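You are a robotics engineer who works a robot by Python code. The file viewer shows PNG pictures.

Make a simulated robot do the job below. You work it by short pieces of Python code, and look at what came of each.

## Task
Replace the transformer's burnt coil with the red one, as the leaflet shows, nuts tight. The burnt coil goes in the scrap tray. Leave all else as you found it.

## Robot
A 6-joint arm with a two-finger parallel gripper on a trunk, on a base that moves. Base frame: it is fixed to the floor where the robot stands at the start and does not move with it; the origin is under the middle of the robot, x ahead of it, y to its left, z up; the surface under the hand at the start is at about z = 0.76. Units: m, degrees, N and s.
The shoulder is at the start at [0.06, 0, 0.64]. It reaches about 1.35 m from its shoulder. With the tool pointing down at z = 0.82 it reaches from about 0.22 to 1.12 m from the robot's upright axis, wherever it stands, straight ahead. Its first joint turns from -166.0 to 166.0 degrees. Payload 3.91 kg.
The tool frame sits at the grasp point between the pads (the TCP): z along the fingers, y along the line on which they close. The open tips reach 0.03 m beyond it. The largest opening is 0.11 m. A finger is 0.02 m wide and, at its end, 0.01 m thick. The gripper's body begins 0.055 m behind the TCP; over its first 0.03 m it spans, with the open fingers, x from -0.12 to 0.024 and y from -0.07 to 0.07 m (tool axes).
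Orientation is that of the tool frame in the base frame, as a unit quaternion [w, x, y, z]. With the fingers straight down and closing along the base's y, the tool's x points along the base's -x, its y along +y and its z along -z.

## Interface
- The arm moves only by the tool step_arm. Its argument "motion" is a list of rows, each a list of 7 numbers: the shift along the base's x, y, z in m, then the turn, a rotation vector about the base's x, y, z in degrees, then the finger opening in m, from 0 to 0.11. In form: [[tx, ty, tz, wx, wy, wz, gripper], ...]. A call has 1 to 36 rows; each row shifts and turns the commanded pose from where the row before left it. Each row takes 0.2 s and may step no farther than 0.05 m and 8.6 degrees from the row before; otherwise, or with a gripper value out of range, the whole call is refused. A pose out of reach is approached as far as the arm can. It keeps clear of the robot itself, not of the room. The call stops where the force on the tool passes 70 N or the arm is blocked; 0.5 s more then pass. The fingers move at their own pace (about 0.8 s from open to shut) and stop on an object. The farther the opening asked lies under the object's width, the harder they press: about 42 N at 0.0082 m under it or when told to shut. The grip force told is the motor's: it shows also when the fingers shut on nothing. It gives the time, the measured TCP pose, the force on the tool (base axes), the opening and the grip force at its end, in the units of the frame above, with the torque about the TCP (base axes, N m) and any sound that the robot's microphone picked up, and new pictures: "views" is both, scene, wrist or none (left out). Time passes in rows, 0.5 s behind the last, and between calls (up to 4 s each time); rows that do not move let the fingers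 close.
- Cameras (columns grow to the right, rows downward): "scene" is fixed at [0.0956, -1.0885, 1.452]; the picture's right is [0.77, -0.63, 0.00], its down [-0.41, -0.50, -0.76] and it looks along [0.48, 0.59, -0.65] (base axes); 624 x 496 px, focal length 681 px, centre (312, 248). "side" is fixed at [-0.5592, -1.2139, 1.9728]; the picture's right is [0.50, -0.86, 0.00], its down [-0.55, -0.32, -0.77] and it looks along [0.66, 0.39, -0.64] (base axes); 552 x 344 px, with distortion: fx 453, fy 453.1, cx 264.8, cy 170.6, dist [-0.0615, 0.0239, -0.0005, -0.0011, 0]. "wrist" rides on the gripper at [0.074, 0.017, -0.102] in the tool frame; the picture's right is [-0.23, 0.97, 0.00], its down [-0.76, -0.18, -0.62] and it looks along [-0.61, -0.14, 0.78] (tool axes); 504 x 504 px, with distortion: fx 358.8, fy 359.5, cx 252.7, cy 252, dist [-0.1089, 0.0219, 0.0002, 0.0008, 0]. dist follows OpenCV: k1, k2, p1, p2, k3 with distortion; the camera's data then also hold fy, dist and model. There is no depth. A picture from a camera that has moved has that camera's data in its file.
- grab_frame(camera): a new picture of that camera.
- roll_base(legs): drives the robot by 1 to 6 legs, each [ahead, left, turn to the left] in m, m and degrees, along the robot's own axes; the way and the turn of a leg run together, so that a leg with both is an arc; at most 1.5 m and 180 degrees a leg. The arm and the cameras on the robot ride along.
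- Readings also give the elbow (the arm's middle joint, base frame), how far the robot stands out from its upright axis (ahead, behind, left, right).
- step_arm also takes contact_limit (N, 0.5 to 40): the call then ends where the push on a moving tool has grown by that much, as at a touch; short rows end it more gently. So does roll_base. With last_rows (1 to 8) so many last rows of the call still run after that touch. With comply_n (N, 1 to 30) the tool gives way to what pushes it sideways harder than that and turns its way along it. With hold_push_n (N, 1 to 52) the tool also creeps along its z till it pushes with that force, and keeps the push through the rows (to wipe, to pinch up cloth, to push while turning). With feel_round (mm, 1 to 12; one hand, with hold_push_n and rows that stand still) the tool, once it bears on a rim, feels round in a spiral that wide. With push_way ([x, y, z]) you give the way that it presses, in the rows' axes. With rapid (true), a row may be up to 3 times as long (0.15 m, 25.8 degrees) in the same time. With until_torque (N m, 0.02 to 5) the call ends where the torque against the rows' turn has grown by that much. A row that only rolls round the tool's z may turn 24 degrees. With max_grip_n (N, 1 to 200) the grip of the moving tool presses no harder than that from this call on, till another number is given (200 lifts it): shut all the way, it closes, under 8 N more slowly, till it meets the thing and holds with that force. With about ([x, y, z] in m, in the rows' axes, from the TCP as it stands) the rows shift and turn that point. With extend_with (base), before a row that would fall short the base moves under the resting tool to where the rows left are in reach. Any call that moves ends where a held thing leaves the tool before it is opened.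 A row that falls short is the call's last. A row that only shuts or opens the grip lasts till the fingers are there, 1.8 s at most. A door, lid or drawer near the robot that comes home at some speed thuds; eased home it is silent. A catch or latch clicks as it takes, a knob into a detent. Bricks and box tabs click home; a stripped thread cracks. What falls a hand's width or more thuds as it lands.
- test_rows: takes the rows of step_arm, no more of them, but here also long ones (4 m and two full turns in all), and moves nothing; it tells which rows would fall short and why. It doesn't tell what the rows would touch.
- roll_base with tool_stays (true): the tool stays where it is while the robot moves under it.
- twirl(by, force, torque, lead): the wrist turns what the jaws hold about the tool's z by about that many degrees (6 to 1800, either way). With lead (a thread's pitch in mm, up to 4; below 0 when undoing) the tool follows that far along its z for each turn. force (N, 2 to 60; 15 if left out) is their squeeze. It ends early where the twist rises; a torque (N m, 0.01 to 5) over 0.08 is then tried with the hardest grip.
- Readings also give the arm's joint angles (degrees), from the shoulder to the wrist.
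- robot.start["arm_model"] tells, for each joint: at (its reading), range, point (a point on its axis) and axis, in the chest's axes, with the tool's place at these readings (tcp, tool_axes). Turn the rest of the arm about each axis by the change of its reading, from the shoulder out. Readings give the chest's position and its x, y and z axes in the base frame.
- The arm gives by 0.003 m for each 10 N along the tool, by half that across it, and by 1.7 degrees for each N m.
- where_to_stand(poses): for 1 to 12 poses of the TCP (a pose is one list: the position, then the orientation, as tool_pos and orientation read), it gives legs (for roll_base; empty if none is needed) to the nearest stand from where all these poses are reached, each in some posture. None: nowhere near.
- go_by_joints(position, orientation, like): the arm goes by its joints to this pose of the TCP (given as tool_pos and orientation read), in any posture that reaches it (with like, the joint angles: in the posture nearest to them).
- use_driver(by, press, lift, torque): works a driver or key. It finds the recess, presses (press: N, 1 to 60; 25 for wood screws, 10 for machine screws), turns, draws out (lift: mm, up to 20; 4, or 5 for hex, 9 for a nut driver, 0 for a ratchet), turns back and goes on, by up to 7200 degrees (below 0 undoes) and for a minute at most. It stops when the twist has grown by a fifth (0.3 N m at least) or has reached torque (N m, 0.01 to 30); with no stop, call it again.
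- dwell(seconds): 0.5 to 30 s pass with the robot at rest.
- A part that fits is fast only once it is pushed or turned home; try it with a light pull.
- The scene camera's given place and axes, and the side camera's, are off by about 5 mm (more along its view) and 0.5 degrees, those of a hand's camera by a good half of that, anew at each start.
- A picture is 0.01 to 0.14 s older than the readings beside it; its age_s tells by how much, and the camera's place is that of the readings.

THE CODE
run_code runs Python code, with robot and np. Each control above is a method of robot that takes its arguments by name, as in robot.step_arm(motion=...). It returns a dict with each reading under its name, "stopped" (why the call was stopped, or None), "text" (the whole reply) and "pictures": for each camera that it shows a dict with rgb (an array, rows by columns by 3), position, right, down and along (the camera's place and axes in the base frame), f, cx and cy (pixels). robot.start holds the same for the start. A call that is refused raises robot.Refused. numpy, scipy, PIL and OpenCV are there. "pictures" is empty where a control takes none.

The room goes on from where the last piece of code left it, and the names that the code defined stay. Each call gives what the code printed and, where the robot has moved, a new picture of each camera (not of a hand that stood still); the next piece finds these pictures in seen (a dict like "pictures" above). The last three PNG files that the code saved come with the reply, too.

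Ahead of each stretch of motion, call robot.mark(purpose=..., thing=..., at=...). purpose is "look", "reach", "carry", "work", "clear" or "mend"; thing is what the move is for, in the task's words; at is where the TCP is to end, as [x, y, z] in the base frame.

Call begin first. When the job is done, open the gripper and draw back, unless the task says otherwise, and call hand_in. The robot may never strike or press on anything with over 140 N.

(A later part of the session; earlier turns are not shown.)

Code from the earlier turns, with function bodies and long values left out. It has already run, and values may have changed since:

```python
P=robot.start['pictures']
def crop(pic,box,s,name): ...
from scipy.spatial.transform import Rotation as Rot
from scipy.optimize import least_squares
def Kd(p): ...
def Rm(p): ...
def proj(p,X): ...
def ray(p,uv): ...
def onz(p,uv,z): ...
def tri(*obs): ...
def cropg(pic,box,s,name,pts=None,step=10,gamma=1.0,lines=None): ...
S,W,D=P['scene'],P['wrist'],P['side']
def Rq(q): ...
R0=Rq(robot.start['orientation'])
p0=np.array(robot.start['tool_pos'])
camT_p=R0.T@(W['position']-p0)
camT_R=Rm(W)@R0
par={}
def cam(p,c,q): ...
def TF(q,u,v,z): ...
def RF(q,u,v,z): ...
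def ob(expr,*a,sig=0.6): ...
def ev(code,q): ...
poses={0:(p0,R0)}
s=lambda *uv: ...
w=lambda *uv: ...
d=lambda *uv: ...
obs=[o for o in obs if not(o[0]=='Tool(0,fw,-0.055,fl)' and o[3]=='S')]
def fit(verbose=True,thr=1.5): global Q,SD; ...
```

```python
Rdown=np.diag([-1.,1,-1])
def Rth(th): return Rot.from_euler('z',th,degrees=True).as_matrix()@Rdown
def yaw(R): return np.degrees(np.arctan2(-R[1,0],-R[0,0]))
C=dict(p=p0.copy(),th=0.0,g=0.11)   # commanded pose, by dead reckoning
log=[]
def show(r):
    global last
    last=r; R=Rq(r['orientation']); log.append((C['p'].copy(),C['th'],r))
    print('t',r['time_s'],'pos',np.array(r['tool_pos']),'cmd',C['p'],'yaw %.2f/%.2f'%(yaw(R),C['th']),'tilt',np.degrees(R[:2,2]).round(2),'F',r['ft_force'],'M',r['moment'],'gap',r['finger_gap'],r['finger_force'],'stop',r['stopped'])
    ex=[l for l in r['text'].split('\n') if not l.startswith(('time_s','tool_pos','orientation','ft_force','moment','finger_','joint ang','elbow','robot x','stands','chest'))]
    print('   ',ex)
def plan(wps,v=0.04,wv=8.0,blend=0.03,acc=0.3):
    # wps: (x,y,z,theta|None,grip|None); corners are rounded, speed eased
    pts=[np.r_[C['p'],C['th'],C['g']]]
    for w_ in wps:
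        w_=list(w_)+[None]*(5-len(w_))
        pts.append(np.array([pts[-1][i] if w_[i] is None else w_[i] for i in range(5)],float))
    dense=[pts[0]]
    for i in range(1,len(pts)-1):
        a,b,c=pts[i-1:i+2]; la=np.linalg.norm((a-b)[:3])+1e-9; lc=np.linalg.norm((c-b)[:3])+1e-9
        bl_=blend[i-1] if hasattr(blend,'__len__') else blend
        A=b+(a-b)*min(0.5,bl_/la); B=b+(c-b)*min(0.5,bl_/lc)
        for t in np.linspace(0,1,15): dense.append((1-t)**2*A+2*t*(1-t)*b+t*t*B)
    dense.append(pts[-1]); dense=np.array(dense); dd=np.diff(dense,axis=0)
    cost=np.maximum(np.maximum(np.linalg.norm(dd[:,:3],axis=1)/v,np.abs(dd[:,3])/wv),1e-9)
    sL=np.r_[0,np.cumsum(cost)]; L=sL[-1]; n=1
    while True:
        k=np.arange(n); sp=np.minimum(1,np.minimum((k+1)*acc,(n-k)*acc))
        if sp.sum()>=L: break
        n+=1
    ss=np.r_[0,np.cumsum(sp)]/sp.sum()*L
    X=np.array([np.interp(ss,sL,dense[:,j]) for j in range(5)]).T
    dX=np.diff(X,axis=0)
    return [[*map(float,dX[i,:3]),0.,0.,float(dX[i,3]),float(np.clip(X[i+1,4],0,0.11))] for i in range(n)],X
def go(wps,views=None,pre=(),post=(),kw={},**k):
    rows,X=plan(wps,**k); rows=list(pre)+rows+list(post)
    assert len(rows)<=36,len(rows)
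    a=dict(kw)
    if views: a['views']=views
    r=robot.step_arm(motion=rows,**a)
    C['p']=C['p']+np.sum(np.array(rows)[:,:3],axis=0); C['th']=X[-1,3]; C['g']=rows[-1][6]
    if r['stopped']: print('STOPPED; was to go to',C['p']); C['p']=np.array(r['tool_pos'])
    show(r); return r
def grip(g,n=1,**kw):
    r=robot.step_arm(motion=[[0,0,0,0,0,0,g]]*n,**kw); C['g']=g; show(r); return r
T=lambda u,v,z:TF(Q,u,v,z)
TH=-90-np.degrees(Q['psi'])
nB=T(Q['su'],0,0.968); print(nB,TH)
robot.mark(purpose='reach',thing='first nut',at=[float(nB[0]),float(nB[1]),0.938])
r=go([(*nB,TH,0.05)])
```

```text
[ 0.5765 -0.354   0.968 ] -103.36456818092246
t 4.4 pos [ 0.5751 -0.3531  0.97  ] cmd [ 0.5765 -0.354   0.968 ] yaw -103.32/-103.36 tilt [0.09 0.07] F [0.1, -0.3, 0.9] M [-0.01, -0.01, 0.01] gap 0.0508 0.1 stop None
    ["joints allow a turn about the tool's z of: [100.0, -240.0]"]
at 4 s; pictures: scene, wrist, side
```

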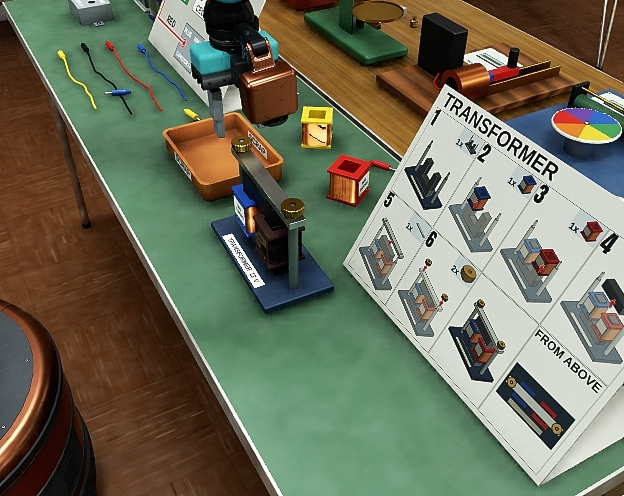

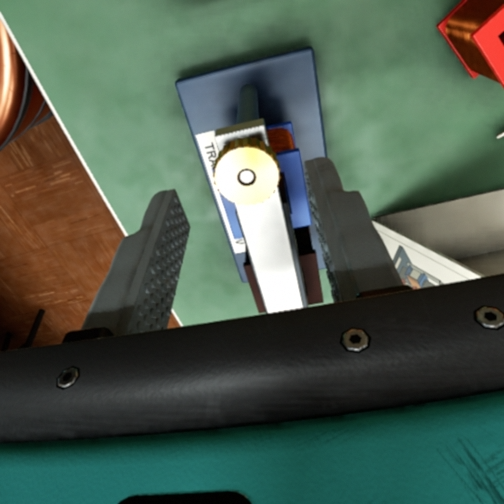

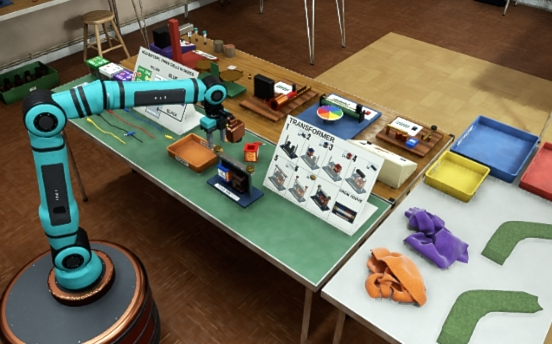

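```python
W1=seen['wrist']; S1=seen['scene']
R1=Rq(last['orientation']); p1=np.array(last['tool_pos'])
print(R1.T@(W1['position']-p1), Rm(W1)@R1)
print(last['text'])
g=robot.grab_frame(camera='wrist'); print(g.keys(), g['text'], g['pictures']['wrist']['position'],W1['position'])
def fk(r):
    m=robot.start['arm_model']; a=np.array(r['joint angles'])-np.array(m['at'])
    p=np.array(m['tcp']); 
    for i in reversed(range(7)):
        ax=np.array(m['axis'][i]); 
        if not ax.any(): continue
        Rr=Rot.from_rotvec(ax/np.linalg.norm(ax)*np.radians(a[i])).as_matrix(); c=np.array(m['point'][i]); p=c+Rr@(p-c)
    return np.array(r['chest position'])+np.array(r['chest axes']).T@p
print(fk(robot.start),fk(last))
q=Q
pts=[T(q['su'],0,q['zn']),T(q['bl'],q['bw'],q['zb']),T(q['bl'],-q['bw'],q['zb']),T(q['barl'],q['barw'],q['zbar']),T(q['barl'],-q['barw'],q['zbar']),T(q['barl'],q['barw'],q['zy']),T(q['barl'],-q['barw'],q['zy']),T(q['cu']+q['chu'],q['chv'],q['zc']),T(q['cu']+q['chu'],q['chv'],q['zcb']),T(q['ll'],q['lv0'],q['zb'])]
pts+=[p1+R1@np.array([a*.0097,b*.025,.0298]) for a in(1,-1) for b in (1,-1)]
print(proj(cam(W1,'W',Q),pts))
cropg(cam(W1,'W',Q),(155,35,345,245),6,'a.png',pts=pts,gamma=1.0)
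cropg(cam(S1,'S',Q),(200,100,300,200),9,'b.png',pts=pts,gamma=.8)
```

```text
[ 0.0737  0.0177 -0.1023] [[-0.2292  0.9734 -0.003 ]
 [-0.7607 -0.181  -0.6234]
 [-0.6073 -0.1406  0.7819]]
time_s: 4.4
tool_pos: [0.5751, -0.3531, 0.97]
orientation: [0.0, 0.784, 0.62, 0.001]
ft_force: [0.1, -0.3, 0.9]
moment: [-0.01, -0.01, 0.01]
finger_gap: 0.0508
finger_force: 0.1
joint angles: [34.5, 2.6, 0.0, 97.7, 0.2, 79.4, 68.9]
elbow: [0.1214, -0.0437, 1.2296]
joints allow a turn about the tool's z of: [100.0, -240.0]
robot x, y, heading: [0.0006, 0.0004, 0.1]
stands out: [0.637, 0.305, 0.305, 0.481]
chest position: [0.0628, 0.0007, 0.6391]
chest axes: [[1.0, 0.0, -0.0027], [0.0, 1.0, 0.0013], [0.0027, -0.0013, 1.0]]
dict_keys(['stopped', 'text', 'taken', 'pictures']) taken [ 0.6091 -0.2856  1.0724] [ 0.6091 -0.2856  1.0724]
[ 0.513  -0.3818  1.0089] [ 0.5733 -0.3494  0.9724]
[[244.962  174.6149]
 [311.2688  46.9579]
 [173.6861  81.5843]
 [261.6377 122.2897]
 [213.3194 133.6059]
 [261.1218 116.0009]
 [214.8845 126.9196]
 [297.6217 148.1597]
 [289.3425 118.5631]
 [194.3754 132.0358]
 [297.6732 161.2426]
 [173.9471 188.2807]
 [304.9182 203.928 ]
 [189.8135 227.056 ]]
at 4 s; pictures: a.png, b.png
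```

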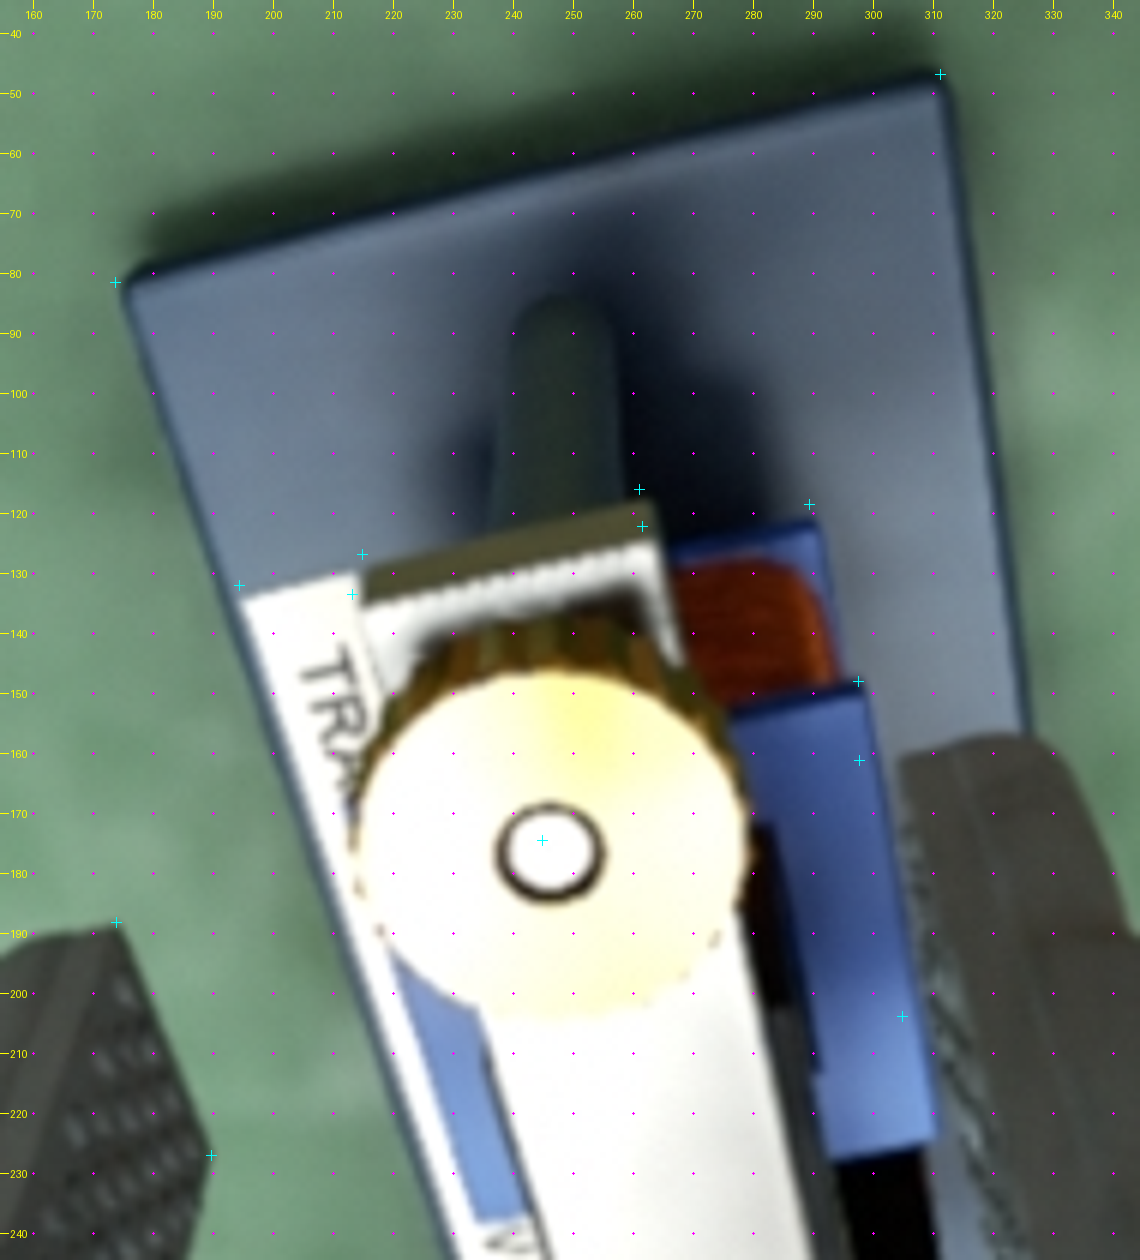

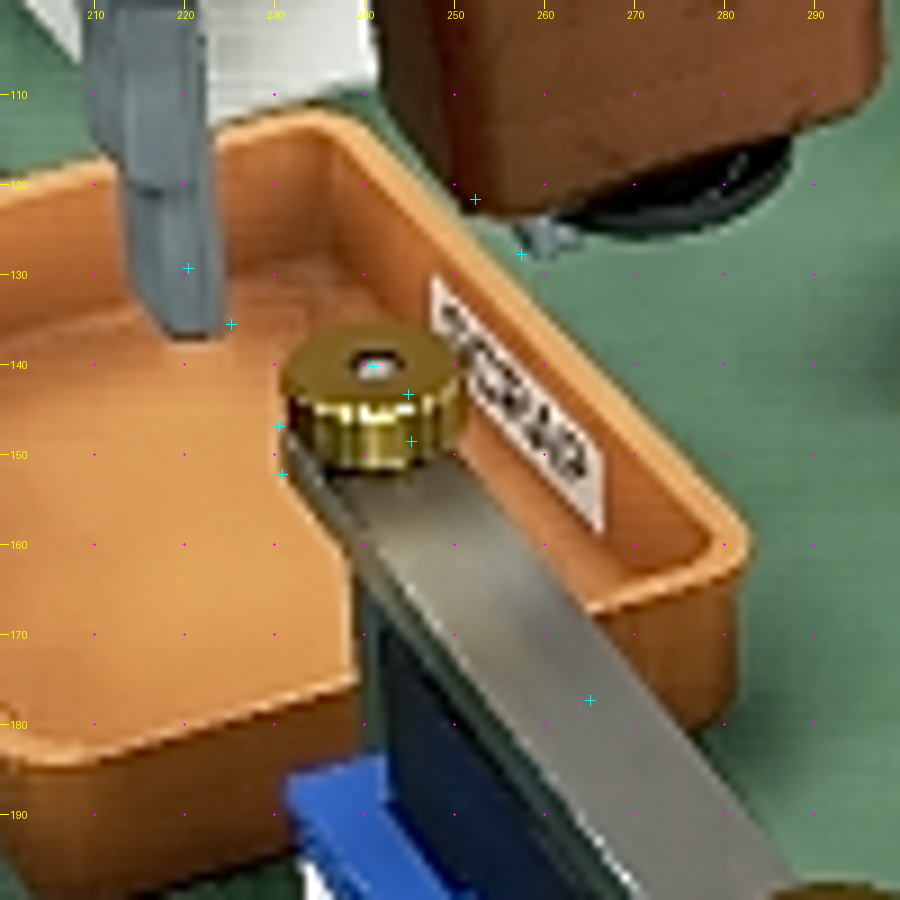

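```python
mounts=[]
def addmount(pic,r):
    R=Rq(r['orientation']); mounts.append((R.T@(pic['position']-np.array(r['tool_pos'])),Rm(pic)@R))
addmount(W,robot.start); addmount(W1,last)
MP=np.array([0.0737,0.0171,-0.1020]); MR=Rot.from_matrix([m[1] for m in mounts]).mean().as_matrix()
def tp(pic):
    R=Rm(pic).T@MR; return pic['position']-R@MP,R
poses[0]=tp(W); poses[1]=tp(W1); print(poses)
par.update(g0=(0.0,0.001),g1=(0.0,0.001),ox=(0,0.0003),oy=(0,0.0003))
obs=[o for o in obs if not o[0].startswith('Tool')]
ob('Tool(0,ox+fw,oy-0.055-g0,fl)',w(109,203.3),sig=1)
ob('Tool(0,ox-fw,oy-0.055-g0,fl)',w(128,239),sig=1)
ob('Tool(0,ox+fw,oy+0.055+g0,fl)',w(380.5,144.5),s(186,115.7),sig=1)
ob('Tool(0,ox-fw,oy+0.055+g0,fl)',w(381.3,189.5),s(198.5,111),sig=1)
w1=lambda *uv:(W1,'W',uv)
ob('Tool(1,ox+fw,oy-0.0254-g1,fl)',w1(174.7,188.5),sig=1)
ob('Tool(1,ox-fw,oy-0.0254-g1,fl)',w1(190,226.5),s(224.6,137),sig=1)
ob('Tool(1,ox+fw,oy+0.0254+g1,fl)',w1(304,160.7),sig=1)
ob('T(su,0,zn)',w1(246.3,176.7),s(241.2,140))
ob('T(bl,bw,zb)',w1(312.7,49)); ob('T(bl,-bw,zb)',w1(174.7,83))
ob('T(barl,barw,zbar)',w1(264.3,124.3)); ob('T(barl,-barw,zbar)',w1(214.3,135.7))
ob('T(barl,barw,zy)',w1(263.3,117.5)); ob('T(barl,-barw,zy)',w1(215.5,129))
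ob('T(cu+chu,chv,zc)',w1(299,150)); ob('T(cu+chu,chv,zcb)',w1(290.7,120))
ob('T(ll,lv0,zb)',w1(194.5,134.3)); ob('T(ll,lv1,zb)',w1(213.8,129.3))
fit()
T=lambda u,v,z:TF(Q,u,v,z)
print(T(Q['su'],0,Q['zn']),T(-Q['su'],0,Q['zn']))
print('nut in tool',poses[1][1].T@(T(Q['su'],0,Q['zn'])-poses[1][0]))
c=cam(W1,'W',Q)
print('dia',np.linalg.norm(onz(c,(213.5,178),Q['zn'])-onz(c,(279.5,175),Q['zn'])),'hole',np.linalg.norm(onz(c,(237,177),Q['zn'])-onz(c,(255.5,176.5),Q['zn'])))
```

```text
{0: (array([ 0.5152, -0.385 ,  1.0061]), array([[-1.    ,  0.0005, -0.0006],
       [ 0.0005,  1.    , -0.0013],
       [ 0.0006, -0.0013, -1.    ]])), 1: (array([ 0.5756, -0.3533,  0.9703]), array([[ 0.232 ,  0.9727,  0.0027],
       [ 0.9727, -0.232 ,  0.0003],
       [ 0.001 ,  0.0026, -1.    ]]))}
cost 31.598203529001054 87
St0=0.0007±0.0030; Sr0=-0.0056±0.0032; St1=0.0030±0.0030; Sr1=-0.0098±0.0029; St2=0.0046±0.0053; Sr2=-0.0013±0.0027; Dt0=0.0010±0.0055; Dr0=-0.0040±0.0032; Dt1=-0.0025±0.0056; Dr1=-0.0064±0.0031; Dt2=0.0008±0.0080; Dr2=0.0027±0.0058; Wt0=0.0032±0.0004; Wr0=0.0018±0.0022; Wt1=-0.0002±0.0006; Wr1=-0.0036±0.0021; Wt2=0.0041±0.0014; Wr2=0.0006±0.0021; cx=0.5559±0.0002; cy=-0.4405±0.0003; psi=0.2330±0.0028; zt=0.7603±0.0018; bl=0.1085±0.0006; bw=0.0541±0.0004; zb=0.7746±0.0014; su=0.0883±0.0005; zn=0.9217±0.0009; barl=0.1042±0.0006; barw=0.0119±0.0001; zbar=0.9046±0.0009; cu=0.0403±0.0003; chu=0.0282±0.0002; chv=0.0278±0.0002; zc=0.8596±0.0010; zcb=0.8032±0.0013; ll=0.0657±0.0004; lv0=-0.0514±0.0004; lv1=-0.0345±0.0004; rx=0.7640±0.0013; ry=-0.3898±0.0007; rpsi=-1.9596±0.0110; rh=0.0600±1.0000; yl=0.0545±0.0004; yw=0.0153±0.0004; zy=0.8953±0.0010; zy0=0.8657±0.0016; fw=0.0097±0.0002; fl=0.0299±0.0007; bt=0.0100±0.0100; g0=0.0008±0.0005; g1=0.0009±0.0003; ox=-0.0000±0.0003; oy=-0.0001±0.0002
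T(-bl,bw,zt) S [333.2 289.7] [-0.0319  1.6902]
[ 0.5763 -0.3546  0.9217] [ 0.5355 -0.5264  0.9217]
nut in tool [-0.0012  0.0008  0.0486]
dia 0.02990405328776781 hole 0.008372161762734996
at 4 s; pictures: none, as the robot has not moved
```

```python
C['p']=poses[1][0].copy()
def where(pic=None):
    pic=pic or last['pictures']['wrist']; p,R=tp(pic)
    print('cam-derived pos',p,'minus cmd mm',((p-C['p'])*1000).round(1),'yaw %.2f'%yaw(R),'tilt',np.degrees(R[:2,2]).round(2)); return p,R
nB=T(Q['su'],0,0.938)
r=go([(*nB,None,0.04)],views='wrist',v=0.02); W2=r['pictures']['wrist']; p,R=where(); addmount(W2,r)
cropg(cam(W2,'W',Q),(160,140,340,300),6,'a.png',pts=[T(Q['su'],0,Q['zn']),p+R[:,2]*(p[2]-Q['zn'])])
```

```text
t 5.9 pos [ 0.5773 -0.3544  0.9367] cmd [ 0.5763 -0.3546  0.938 ] yaw -103.33/-103.36 tilt [-0.12  0.34] F [0.5, 0.6, 0.9] M [-0.03, -0.02, 0.02] gap 0.0392 0.1 stop None
    ["joints allow a turn about the tool's z of: [100.0, -240.0]"]
cam-derived pos [ 0.5771 -0.3543  0.9387] minus cmd mm [0.8 0.3 0.7] yaw -103.39 tilt [-0.18  0.34]
at 6 s; pictures: scene, wrist, side, a.png
```

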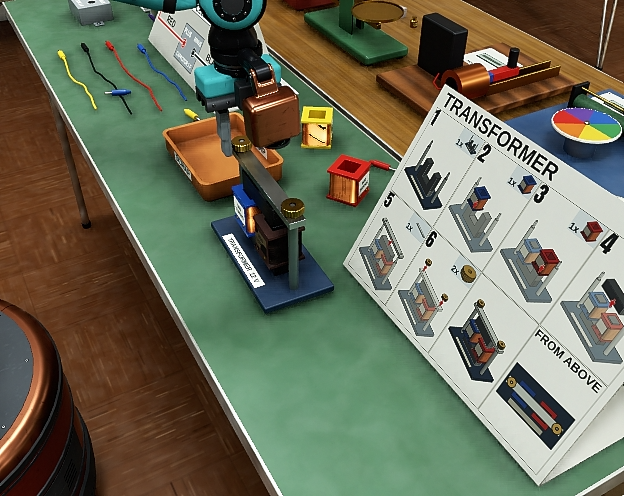

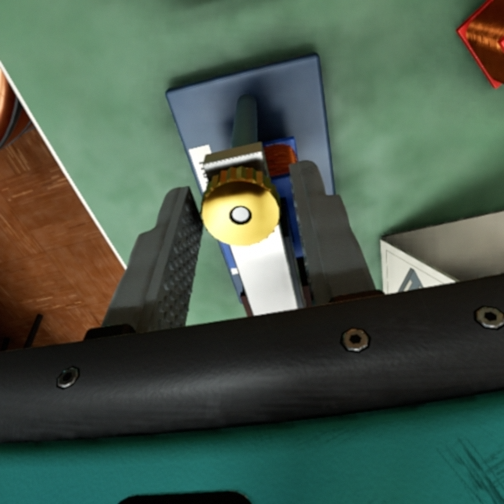

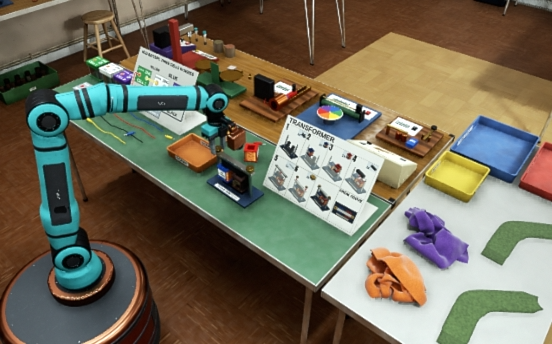

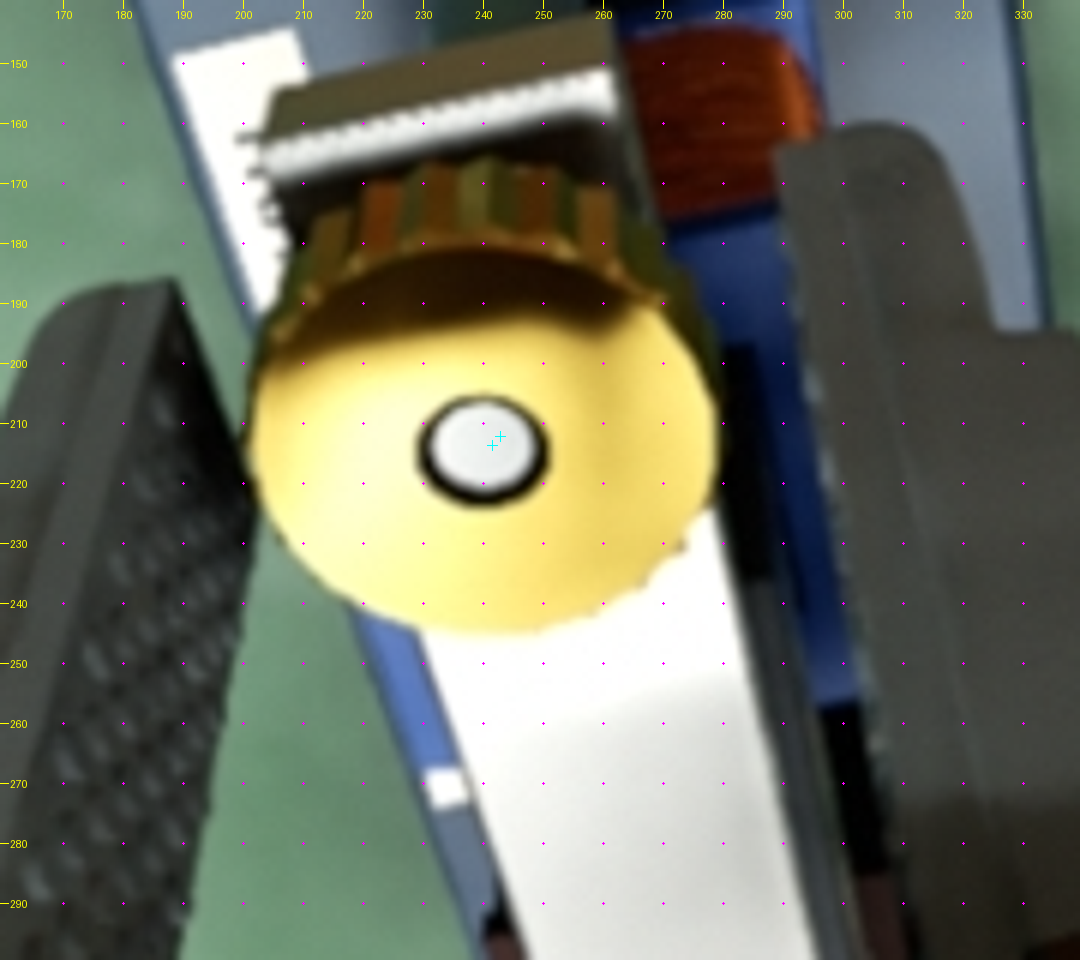

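```python
poses[2]=tp(W2); w2=lambda *uv:(W2,'W',uv)
ob('T(su,0,zn)',w2(240,214.6)); ob('T(barl,barw,zbar)',w2(261.5,150.8)); ob('T(barl,-barw,zbar)',w2(202,164.5)); ob('T(barl,-barw,zy)',w2(205,154.5))
ob('T(ll,lv0,zb)',w2(188,149)); ob('T(ll,lv1,zb)',w2(208.3,143.8))
fit()
c=cam(W2,'W',Q); p,R=poses[2]
ax=p+R[:,2]*(p[2]-0.915); n=onz(c,(240,214.6),Q['zn']); dxy=(n-ax)[:2]; print(dxy)
robot.mark(purpose='work',thing='first nut',at=[float(n[0]),float(n[1]),0.94])
r=go([(C['p'][0]+dxy[0],C['p'][1]+dxy[1],C['p'][2]-0.0005,None,0.035)],v=0.02)
r=robot.twirl(by=-360,force=25,torque=0.8,lead=-1.25); show(r)
W3=robot.grab_frame(camera='wrist')['pictures']['wrist']; p,R=where(W3)
cropg(cam(W3,'W',Q),(160,140,340,300),6,'a.png',pts=[T(Q['su'],0,Q['zn']),p+R[:,2]*(p[2]-Q['zn'])])
```

```text
cost 41.1035734835293 93
St0=0.0012±0.0030; Sr0=-0.0055±0.0031; St1=0.0020±0.0030; Sr1=-0.0089±0.0029; St2=0.0088±0.0048; Sr2=-0.0012±0.0027; Dt0=0.0009±0.0055; Dr0=-0.0042±0.0032; Dt1=-0.0028±0.0056; Dr1=-0.0062±0.0031; Dt2=0.0033±0.0081; Dr2=0.0029±0.0058; Wt0=0.0036±0.0004; Wr0=0.0019±0.0021; Wt1=-0.0002±0.0006; Wr1=-0.0025±0.0020; Wt2=0.0050±0.0013; Wr2=0.0016±0.0021; cx=0.5559±0.0002; cy=-0.4402±0.0003; psi=0.2321±0.0028; zt=0.7614±0.0017; bl=0.1080±0.0006; bw=0.0538±0.0003; zb=0.7758±0.0012; su=0.0879±0.0004; zn=0.9220±0.0009; barl=0.1037±0.0005; barw=0.0120±0.0001; zbar=0.9050±0.0009; cu=0.0401±0.0003; chu=0.0280±0.0002; chv=0.0277±0.0002; zc=0.8602±0.0010; zcb=0.8041±0.0012; ll=0.0654±0.0004; lv0=-0.0513±0.0004; lv1=-0.0347±0.0003; rx=0.7628±0.0012; ry=-0.3897±0.0007; rpsi=-1.9605±0.0110; rh=0.0600±1.0000; yl=0.0543±0.0004; yw=0.0153±0.0004; zy=0.8957±0.0009; zy0=0.8662±0.0016; fw=0.0097±0.0002; fl=0.0298±0.0007; bt=0.0100±0.0100; g0=0.0005±0.0005; g1=0.0007±0.0003; ox=-0.0001±0.0003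; oy=0.0001±0.0002
T(-bl,bw,zt) S [333.2 289.7] [0.016  1.5921]
[-0.0012 -0.0005]
t 6.6 pos [ 0.5762 -0.355   0.9377] cmd [ 0.5751 -0.3551  0.9375] yaw -103.40/-103.36 tilt [-0.34 -0.12] F [-0.7, -0.9, 0.5] M [0.0, 0.0, 0.01] gap 0.0351 0.0 stop None
    ["joints allow a turn about the tool's z of: [100.0, -240.0]"]
t 21.6 pos [ 0.5747 -0.3542  0.9381] cmd [ 0.5751 -0.3551  0.9375] yaw 76.60/-103.36 tilt [0.34 0.12] F [0.2, 0.8, -0.6] M [0.03, 0.0, -0.01] gap 0.045 0.1 stop None
    ['mean force: [-0.61, 0.9, 0.33]', 'fingers rolled: -360.0', 'strokes: 3']
cam-derived pos [ 0.5752 -0.3544  0.9391] minus cmd mm [0.1 0.7 1.6] yaw 76.69 tilt [0.3  0.01]
at 22 s; pictures: scene, wrist, side, a.png
```

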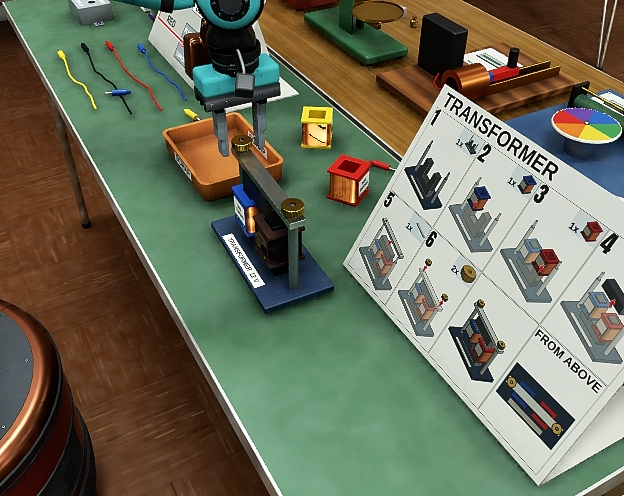

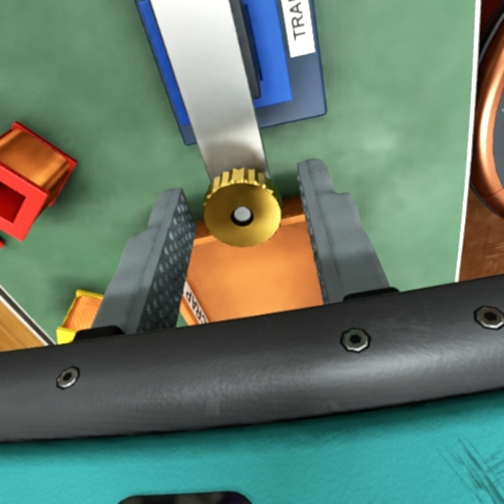

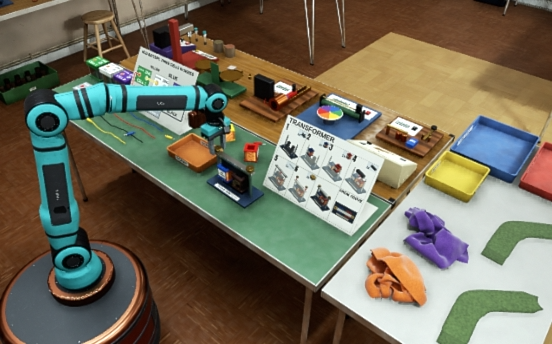

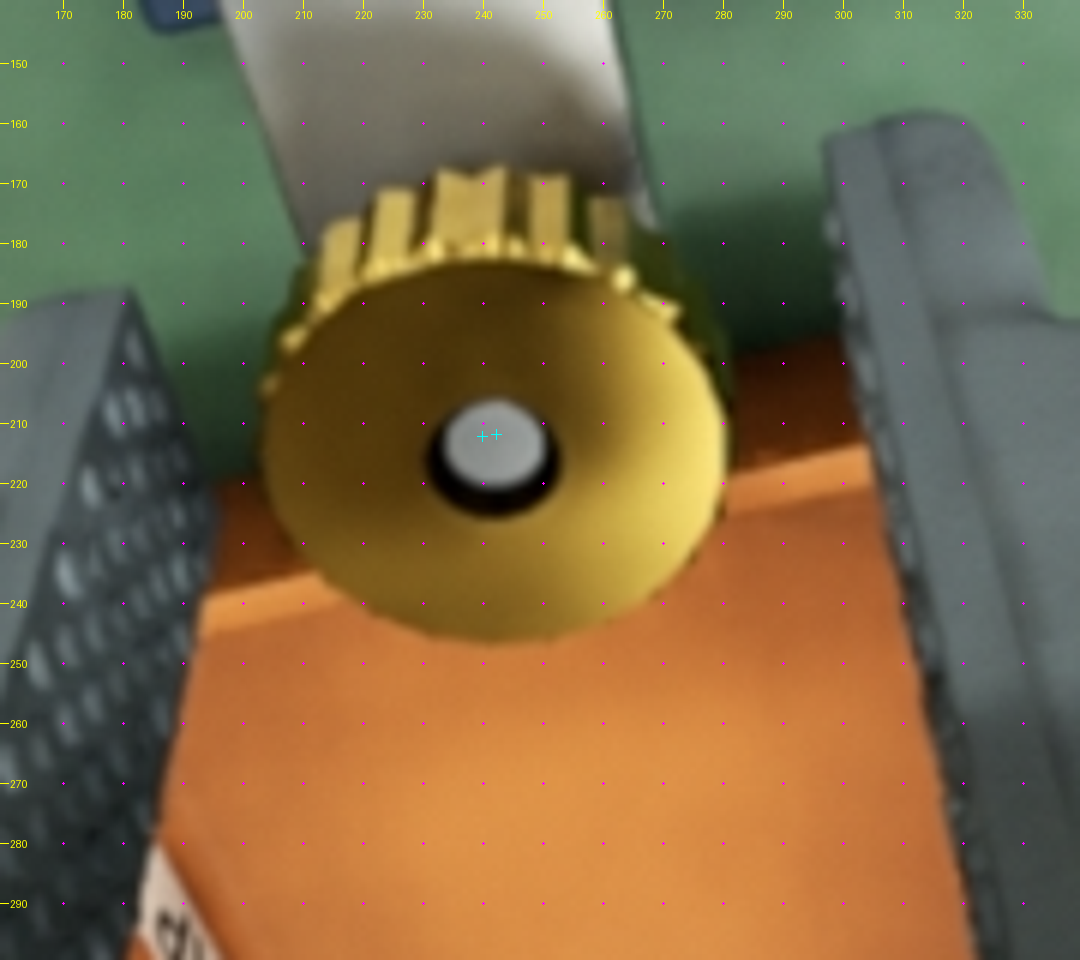

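```python
C['p'][2]+=0.00125; C['th']=76.64; C['g']=0.045
r=robot.twirl(by=-1800,force=20,torque=0.8,lead=-1.25); show(r)
W4=robot.grab_frame(camera='wrist')['pictures']['wrist']; p,R=where(W4)
cropg(cam(W4,'W',Q),(160,140,340,300),6,'a.png',pts=[T(Q['su'],0,Q['zn']),p+R[:,2]*0.0165])
```

```text
t 75.4 pos [ 0.5753 -0.3546  0.947 ] cmd [ 0.5751 -0.3551  0.9387] yaw 116.40/76.64 tilt [0.02 0.26] F [0.9, 0.5, 0.0] M [0.03, 0.0, 0.02] gap 0.0294 19.6 stop it has come off its thread and is still held
    ['fingers rolled: -1120.0', 'strokes: 7', 'stopped: it has come off its thread and is still held']
cam-derived pos [ 0.5751 -0.3547  0.9478] minus cmd mm [-0.   0.4  9. ] yaw 116.21 tilt [0.17 0.39]
at 75 s; pictures: scene, wrist, side, a.png
```

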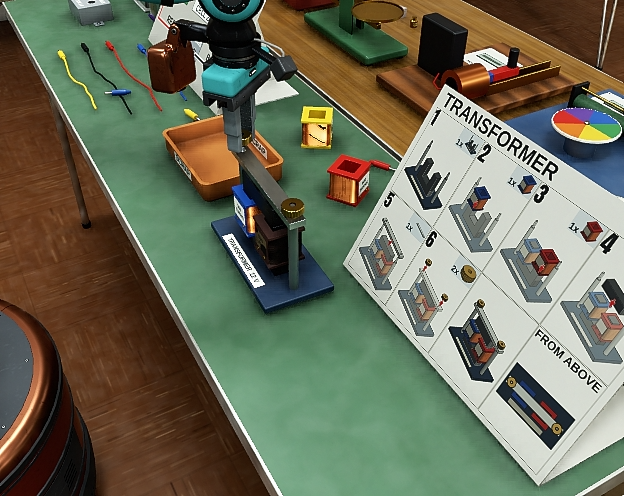

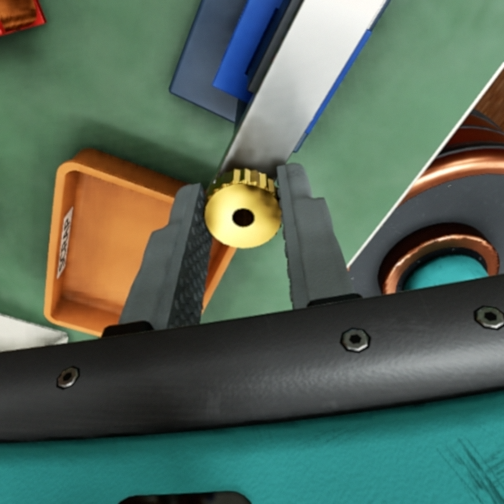

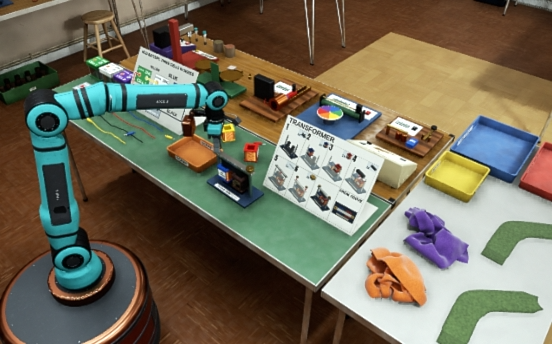

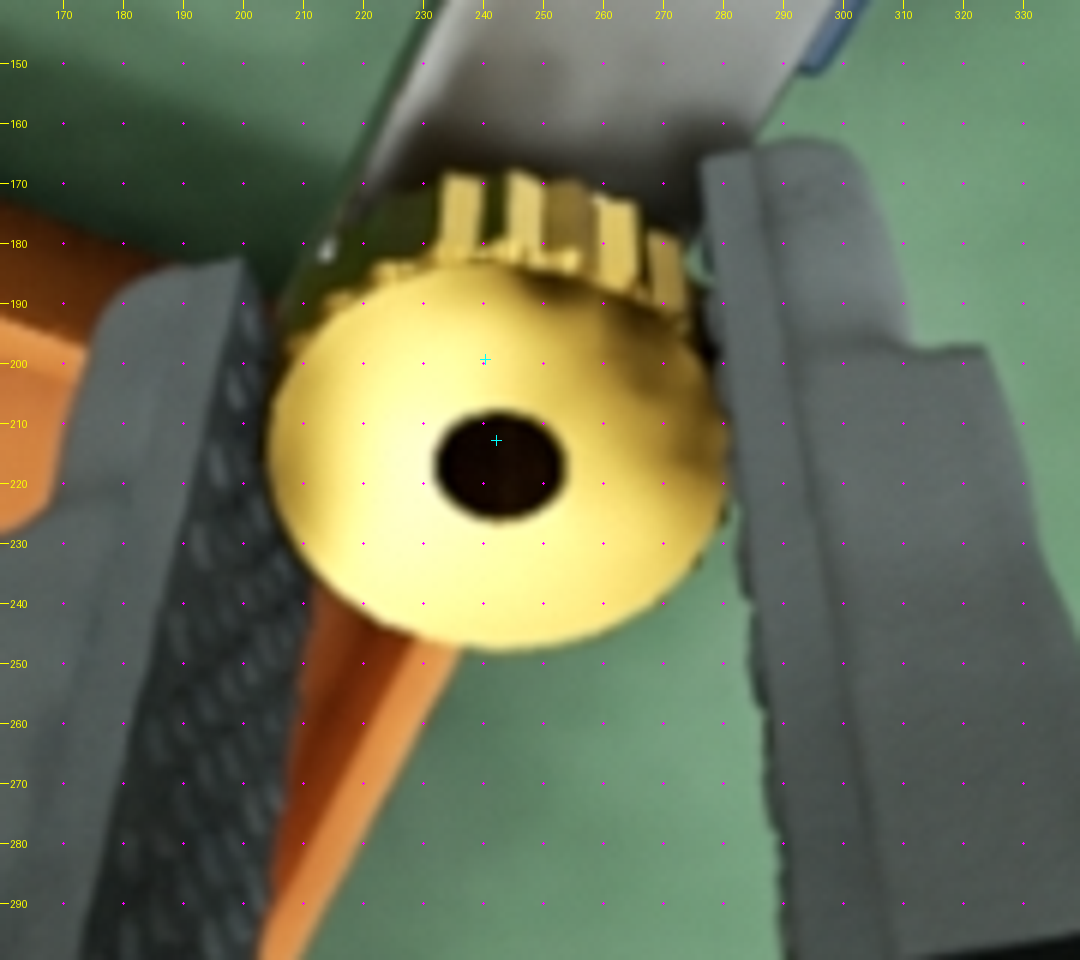

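```python
poses[3]=tp(W3); w3=lambda *uv:(W3,'W',uv)
par.update(zs=(0.921,1))
ob('T(su,0,zs)',w3(241.8,213.3),w2(240.1,213.5),w1(246.3,176.2),sig=0.4)
fit()
def UV(X):
    s_,c_=np.sin(Q['psi']),np.cos(Q['psi']); d_=np.array(X)[:2]-[Q['cx'],Q['cy']]
    return np.array([d_[0]*s_+d_[1]*c_,d_[0]*c_-d_[1]*s_,X[2]])
cS=cam(S,'S',Q)
for n,uv in dict(leafBL=(343.5,265),leafBR=(540,485),edge1=(150,260),edge2=(280,490),edge3=(101,172),trayB1=(207,201),trayB2=(281,178),trayB3=(166,149),leaf2=(216,114)).items():
    print(n,UV(onz(cS,uv,0.761)))
for n,uv in dict(t1=(202,184),t2=(283,161),t3=(162,131),t4=(237,112)).items():
    print(n,UV(onz(cS,uv,0.797)))
print(robot.test_rows(motion=[[0,0,0.03,0,0,0,0.02],[-0.117,0.028,0,0,0,-40,0.02],[0,0,-0.185,0,0,0,0.02]])['text'])
q=Q
pts=[T(q['bl'],q['bw'],q['zb']),T(q['bl'],-q['bw'],q['zb']),T(q['cu']+q['chu'],q['chv'],q['zc']),T(q['cu']+q['chu'],-q['chv'],q['zc']),T(q['ll'],q['lv0'],q['zb']),T(q['ll'],q['lv1'],q['zb']),T(q['yl'],-q['yw'],q['zy'])]
pts+=[RF(q,a*q['chu'],b*q['chv'],z) for a in (1,-1) for b in (1,-1) for z in (q['zt'],q['zt']+q['zc']-q['zcb'])]
cropg(cam(W3,'W',Q),(130,0,340,160),5,'a.png',pts=pts,gamma=.8)
cropg(cam(W3,'W',Q),(0,110,100,250),7,'b.png',pts=pts,gamma=.8)
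```

```text
cost 45.42741417183615 96
St0=0.0029±0.0029; Sr0=-0.0063±0.0030; St1=0.0028±0.0028; Sr1=-0.0075±0.0028; St2=0.0067±0.0044; Sr2=0.0004±0.0026; Dt0=0.0014±0.0055; Dr0=-0.0044±0.0032; Dt1=-0.0027±0.0056; Dr1=-0.0061±0.0031; Dt2=0.0016±0.0078; Dr2=0.0041±0.0058; Wt0=0.0030±0.0003; Wr0=0.0029±0.0017; Wt1=-0.0003±0.0006; Wr1=-0.0049±0.0015; Wt2=0.0040±0.0011; Wr2=0.0033±0.0020; cx=0.5559±0.0002; cy=-0.4403±0.0003; psi=0.2295±0.0024; zt=0.7614±0.0017; bl=0.1082±0.0005; bw=0.0540±0.0003; zb=0.7757±0.0012; su=0.0884±0.0003; zn=0.9223±0.0009; barl=0.1041±0.0004; barw=0.0120±0.0001; zbar=0.9052±0.0009; cu=0.0402±0.0002; chu=0.0281±0.0002; chv=0.0278±0.0002; zc=0.8604±0.0010; zcb=0.8041±0.0012; ll=0.0655±0.0003; lv0=-0.0514±0.0004; lv1=-0.0347±0.0003; rx=0.7634±0.0012; ry=-0.3891±0.0007; rpsi=-1.9631±0.0109; rh=0.0600±1.0000; yl=0.0545±0.0004; yw=0.0153±0.0004; zy=0.8958±0.0009; zy0=0.8664±0.0016; fw=0.0097±0.0002; fl=0.0298±0.0007; bt=0.0100±0.0100; g0=0.0008±0.0004; g1=0.0009±0.0003; ox=0.0000±0.0003; oy=-0.0001±0.0002; zs=0.9220±0.0009
T(-bl,bw,zt) S [333.2 289.7] [-0.0052  1.5587]
leafBL [-0.0638  0.0951  0.761 ]
leafBR [-0.4829  0.1146  0.761 ]
edge1 [ 0.0767 -0.1646  0.761 ]
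edge2 [-0.3608 -0.1457  0.761 ]
edge3 [ 0.35   -0.1752  0.761 ]
trayB1 [ 0.1829 -0.0345  0.761 ]
trayB2 [0.1906 0.1071 0.761 ]
trayB3 [ 0.3739 -0.0473  0.761 ]
leaf2 [0.4588 0.0841 0.761 ]
t1 [ 0.1836 -0.0395  0.797 ]
t2 [0.1882 0.1108 0.797 ]
t3 [ 0.3796 -0.0483  0.797 ]
t4 [0.3856 0.1033 0.797 ]
every row is in reach
at 75 s; pictures: scene, wrist, side, a.png, b.png
```

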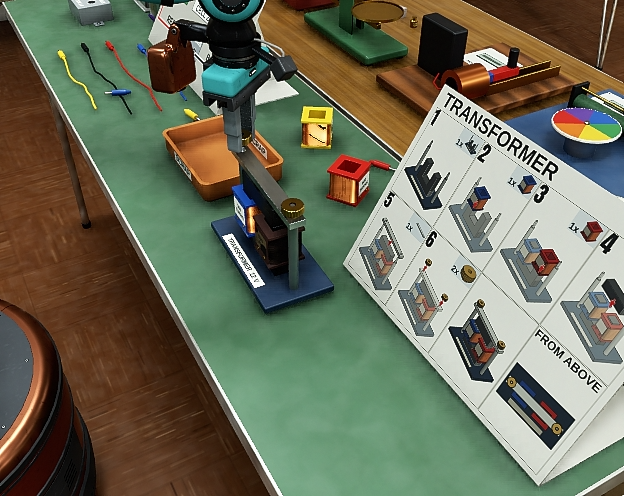

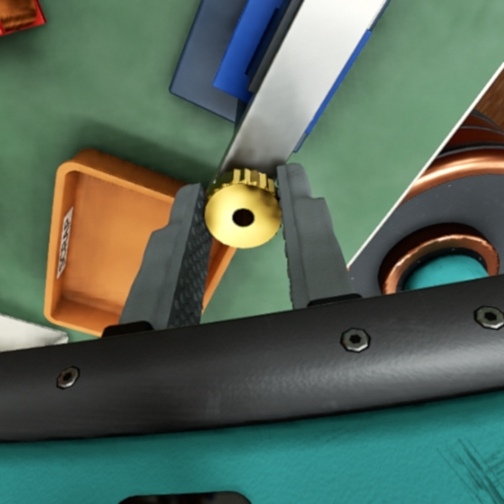

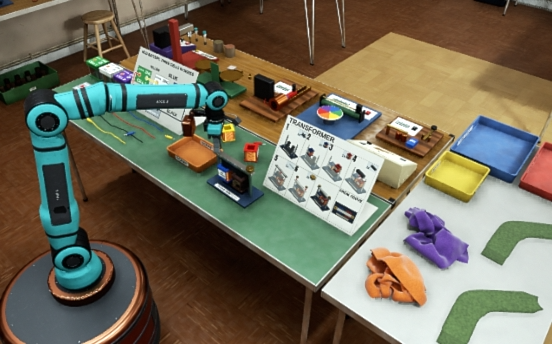

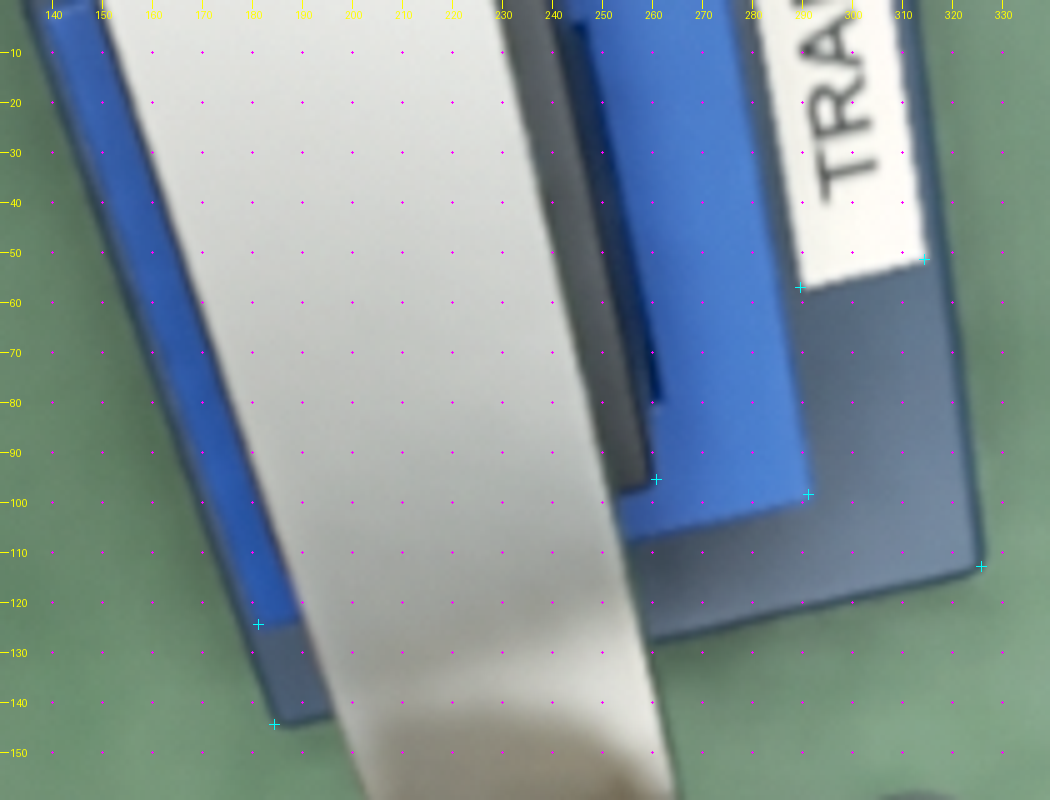

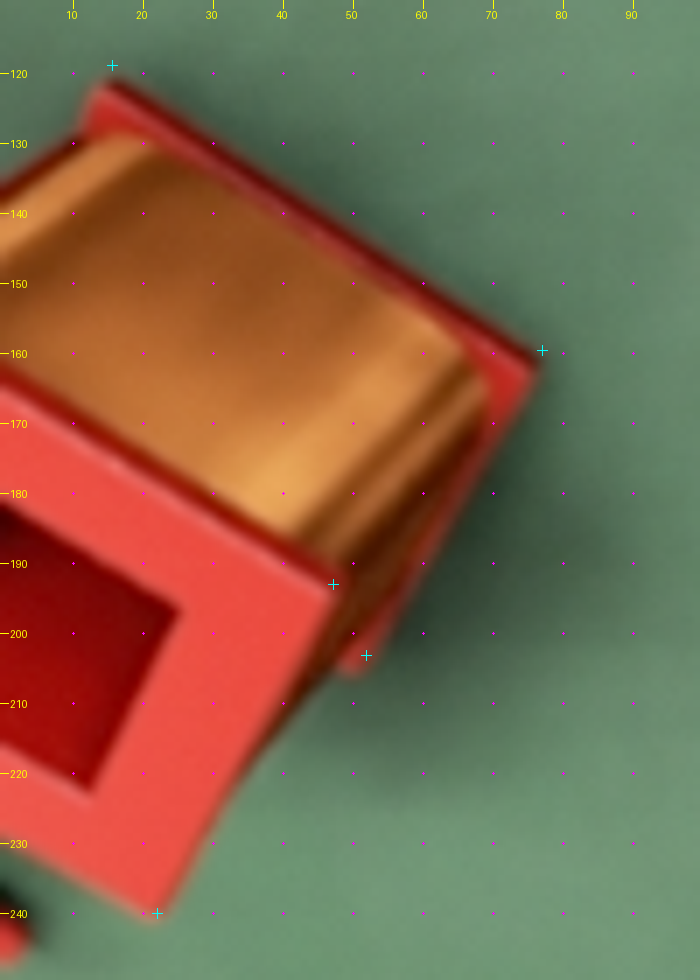

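```python
ob('T(ll,lv0,zb)',w3(314.7,52)); ob('T(ll,lv1,zb)',w3(290,57.8)); ob('T(cu+chu,-chv,zc)',w3(292.3,99.8)); ob('T(cu+chu,chv,zc)',w3(181,125.3)); ob('T(yl,-yw,zy)',w3(260.5,97))
ob('T(bl,-bw,zb)',w3(326.7,114.3)); ob('T(bl,bw,zb)',w3(184,146))
ob('Rd(chu,chv,zt+zc-zcb)',w3(47.7,194.3)); ob('Rd(-chu,chv,zt+zc-zcb)',w3(22,242)); ob('Rd(chu,chv,zt)',w3(77.7,160.5)); ob('Rd(chu,-chv,zt)',w3(16,120))
fit(False)
TH=90-np.degrees(Q['psi']); print(TH,T(Q['su'],0,Q['zs']),T(-Q['su'],0,Q['zs']),Q['zt'])
C.update(p=tp(W4)[0].copy(),th=116.3,g=0.024)
pB=T(0.10,-0.116,0.804)
robot.mark(purpose='carry',thing='first nut',at=[float(pB[0]),float(pB[1]),0.794])
up=lambda dz,g=None:[0,0,dz,0,0,0,C['g'] if g is None else g]
r=go([(C['p'][0],C['p'][1],0.968)],v=0.006,acc=0.5)
assert not r['stopped'] and r['finger_gap']>0.027
r=go([(*T(0.10,-0.116,0.968),TH),(*pB,)],blend=0.04)
r=go([(pB[0],pB[1],0.788)],v=0.002,acc=1,kw=dict(contact_limit=3),views='wrist'); p,R=where()
```

```text
76.83254479714444 [ 0.5761 -0.3542  0.9218] [ 0.5357 -0.5265  0.9218] 0.7614885969378558
t 76.9 pos [ 0.5749 -0.3548  0.9684] cmd [ 0.5751 -0.3547  0.968 ] yaw 116.40/116.30 tilt [-0.01  0.41] F [0.2, 0.3, -1.0] M [0.01, 0.01, 0.0] gap 0.0293 25.2 stop None
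    ["joints allow a turn about the tool's z of: [320.0, -20.0]"]
t 79.5 pos [ 0.4656 -0.3156  0.8036] cmd [ 0.4657 -0.3165  0.804 ] yaw 77.09/76.83 tilt [0.36 0.29] F [0.5, -0.3, -0.8] M [0.02, -0.04, 0.0] gap 0.0293 24.6 stop None
    ["joints allow a turn about the tool's z of: [280.0, -50.0]"]
STOPPED; was to go to [ 0.4657 -0.3165  0.788 ]
t 81.9 pos [ 0.4669 -0.3156  0.7902] cmd [ 0.4669 -0.3156  0.7902] yaw 77.09/76.83 tilt [0.36 0.29] F [1.2, 1.2, 0.7] M [0.06, 0.0, 0.0] gap 0.0293 24.5 stop stopped in row 9: the force on the tool changed by as much as was asked; the commanded pose now lies on the row's line, as far along as the tool got
    ["joints allow a turn about the tool's z of: [280.0, -50.0]", "stopped in row 9: the force on the tool changed by as much as was asked; the commanded pose now lies on the row's line, as far along as the tool got"]
cam-derived pos [ 0.4677 -0.3153  0.7915] minus cmd mm [0.8 0.3 1.3] yaw 77.00 tilt [0.45 0.25]
at 82 s; pictures: scene, wrist, side
```

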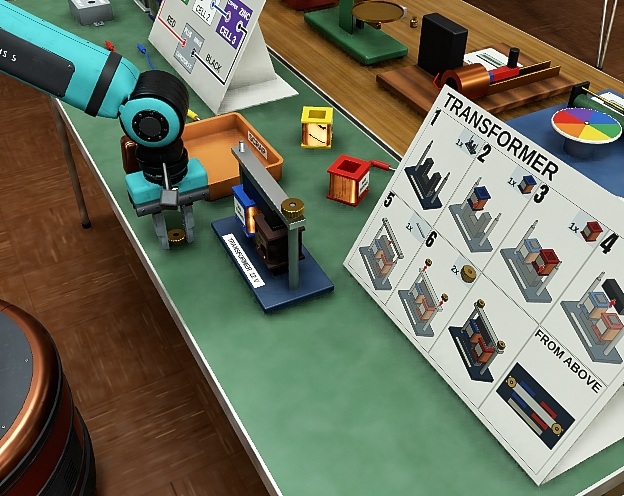

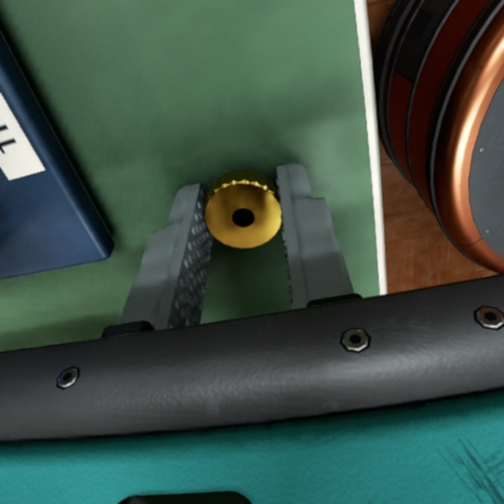

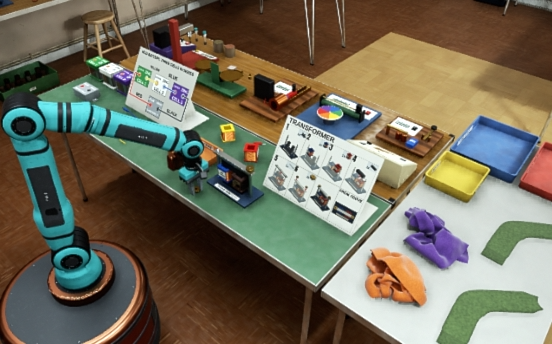

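```python
place={'nutB':(p.copy(),R.copy())}
C['p']=np.array([pB[0],pB[1],p[2]])
robot.mark(purpose='clear',thing='first nut',at=[float(pB[0]),float(pB[1]),0.83])
r=grip(0.045,views='wrist'); WnB=r['pictures']['wrist']
nA=T(-Q['su'],0,0.9385)
robot.mark(purpose='reach',thing='second nut',at=[float(x) for x in nA])
r=go([(pB[0],pB[1],0.90),(pB[0],pB[1],0.975,TH-35),(nA[0],nA[1],0.975,TH-175),(nA[0],nA[1],0.960,TH-180)],blend=[0.005,0.03,0.007],wv=8.4,views='wrist')
W5=r['pictures']['wrist']; p,R=where()
cropg(cam(WnB,'W',Q),(160,140,340,300),4,'a.png')
cropg(cam(W5,'W',Q),(160,110,340,270),6,'b.png',pts=[T(-Q['su'],0,Q['zn']),p+R[:,2]*(p[2]-Q['zn'])])
cropg(robot.grab_frame(camera='scene')['pictures']['scene'],(150,125,270,255),8,'c.png')
```

```text
t 82.4 pos [ 0.467  -0.3158  0.7898] cmd [ 0.4657 -0.3165  0.7915] yaw 77.09/76.83 tilt [0.36 0.29] F [-1.3, -0.6, 0.9] M [-0.01, 0.0, 0.01] gap 0.0449 0.0 stop None
    ['mean force: [-0.11, 0.37, 0.41]', "joints allow a turn about the tool's z of: [280.0, -50.0]"]
t 88.4 pos [ 0.5365 -0.5249  0.9575] cmd [ 0.5357 -0.5265  0.96  ] yaw -103.07/-103.17 tilt [-0.48  0.06] F [0.1, 0.2, 0.2] M [0.03, -0.01, 0.03] gap 0.0449 0.0 stop None
    ["joints allow a turn about the tool's z of: [110.0, -220.0]"]
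cam-derived pos [ 0.5381 -0.5243  0.9589] minus cmd mm [ 2.3  2.2 -1.1] yaw -103.01 tilt [-0.45  0.04]
at 88 s; pictures: scene, wrist, side, a.png, b.png, c.png
```

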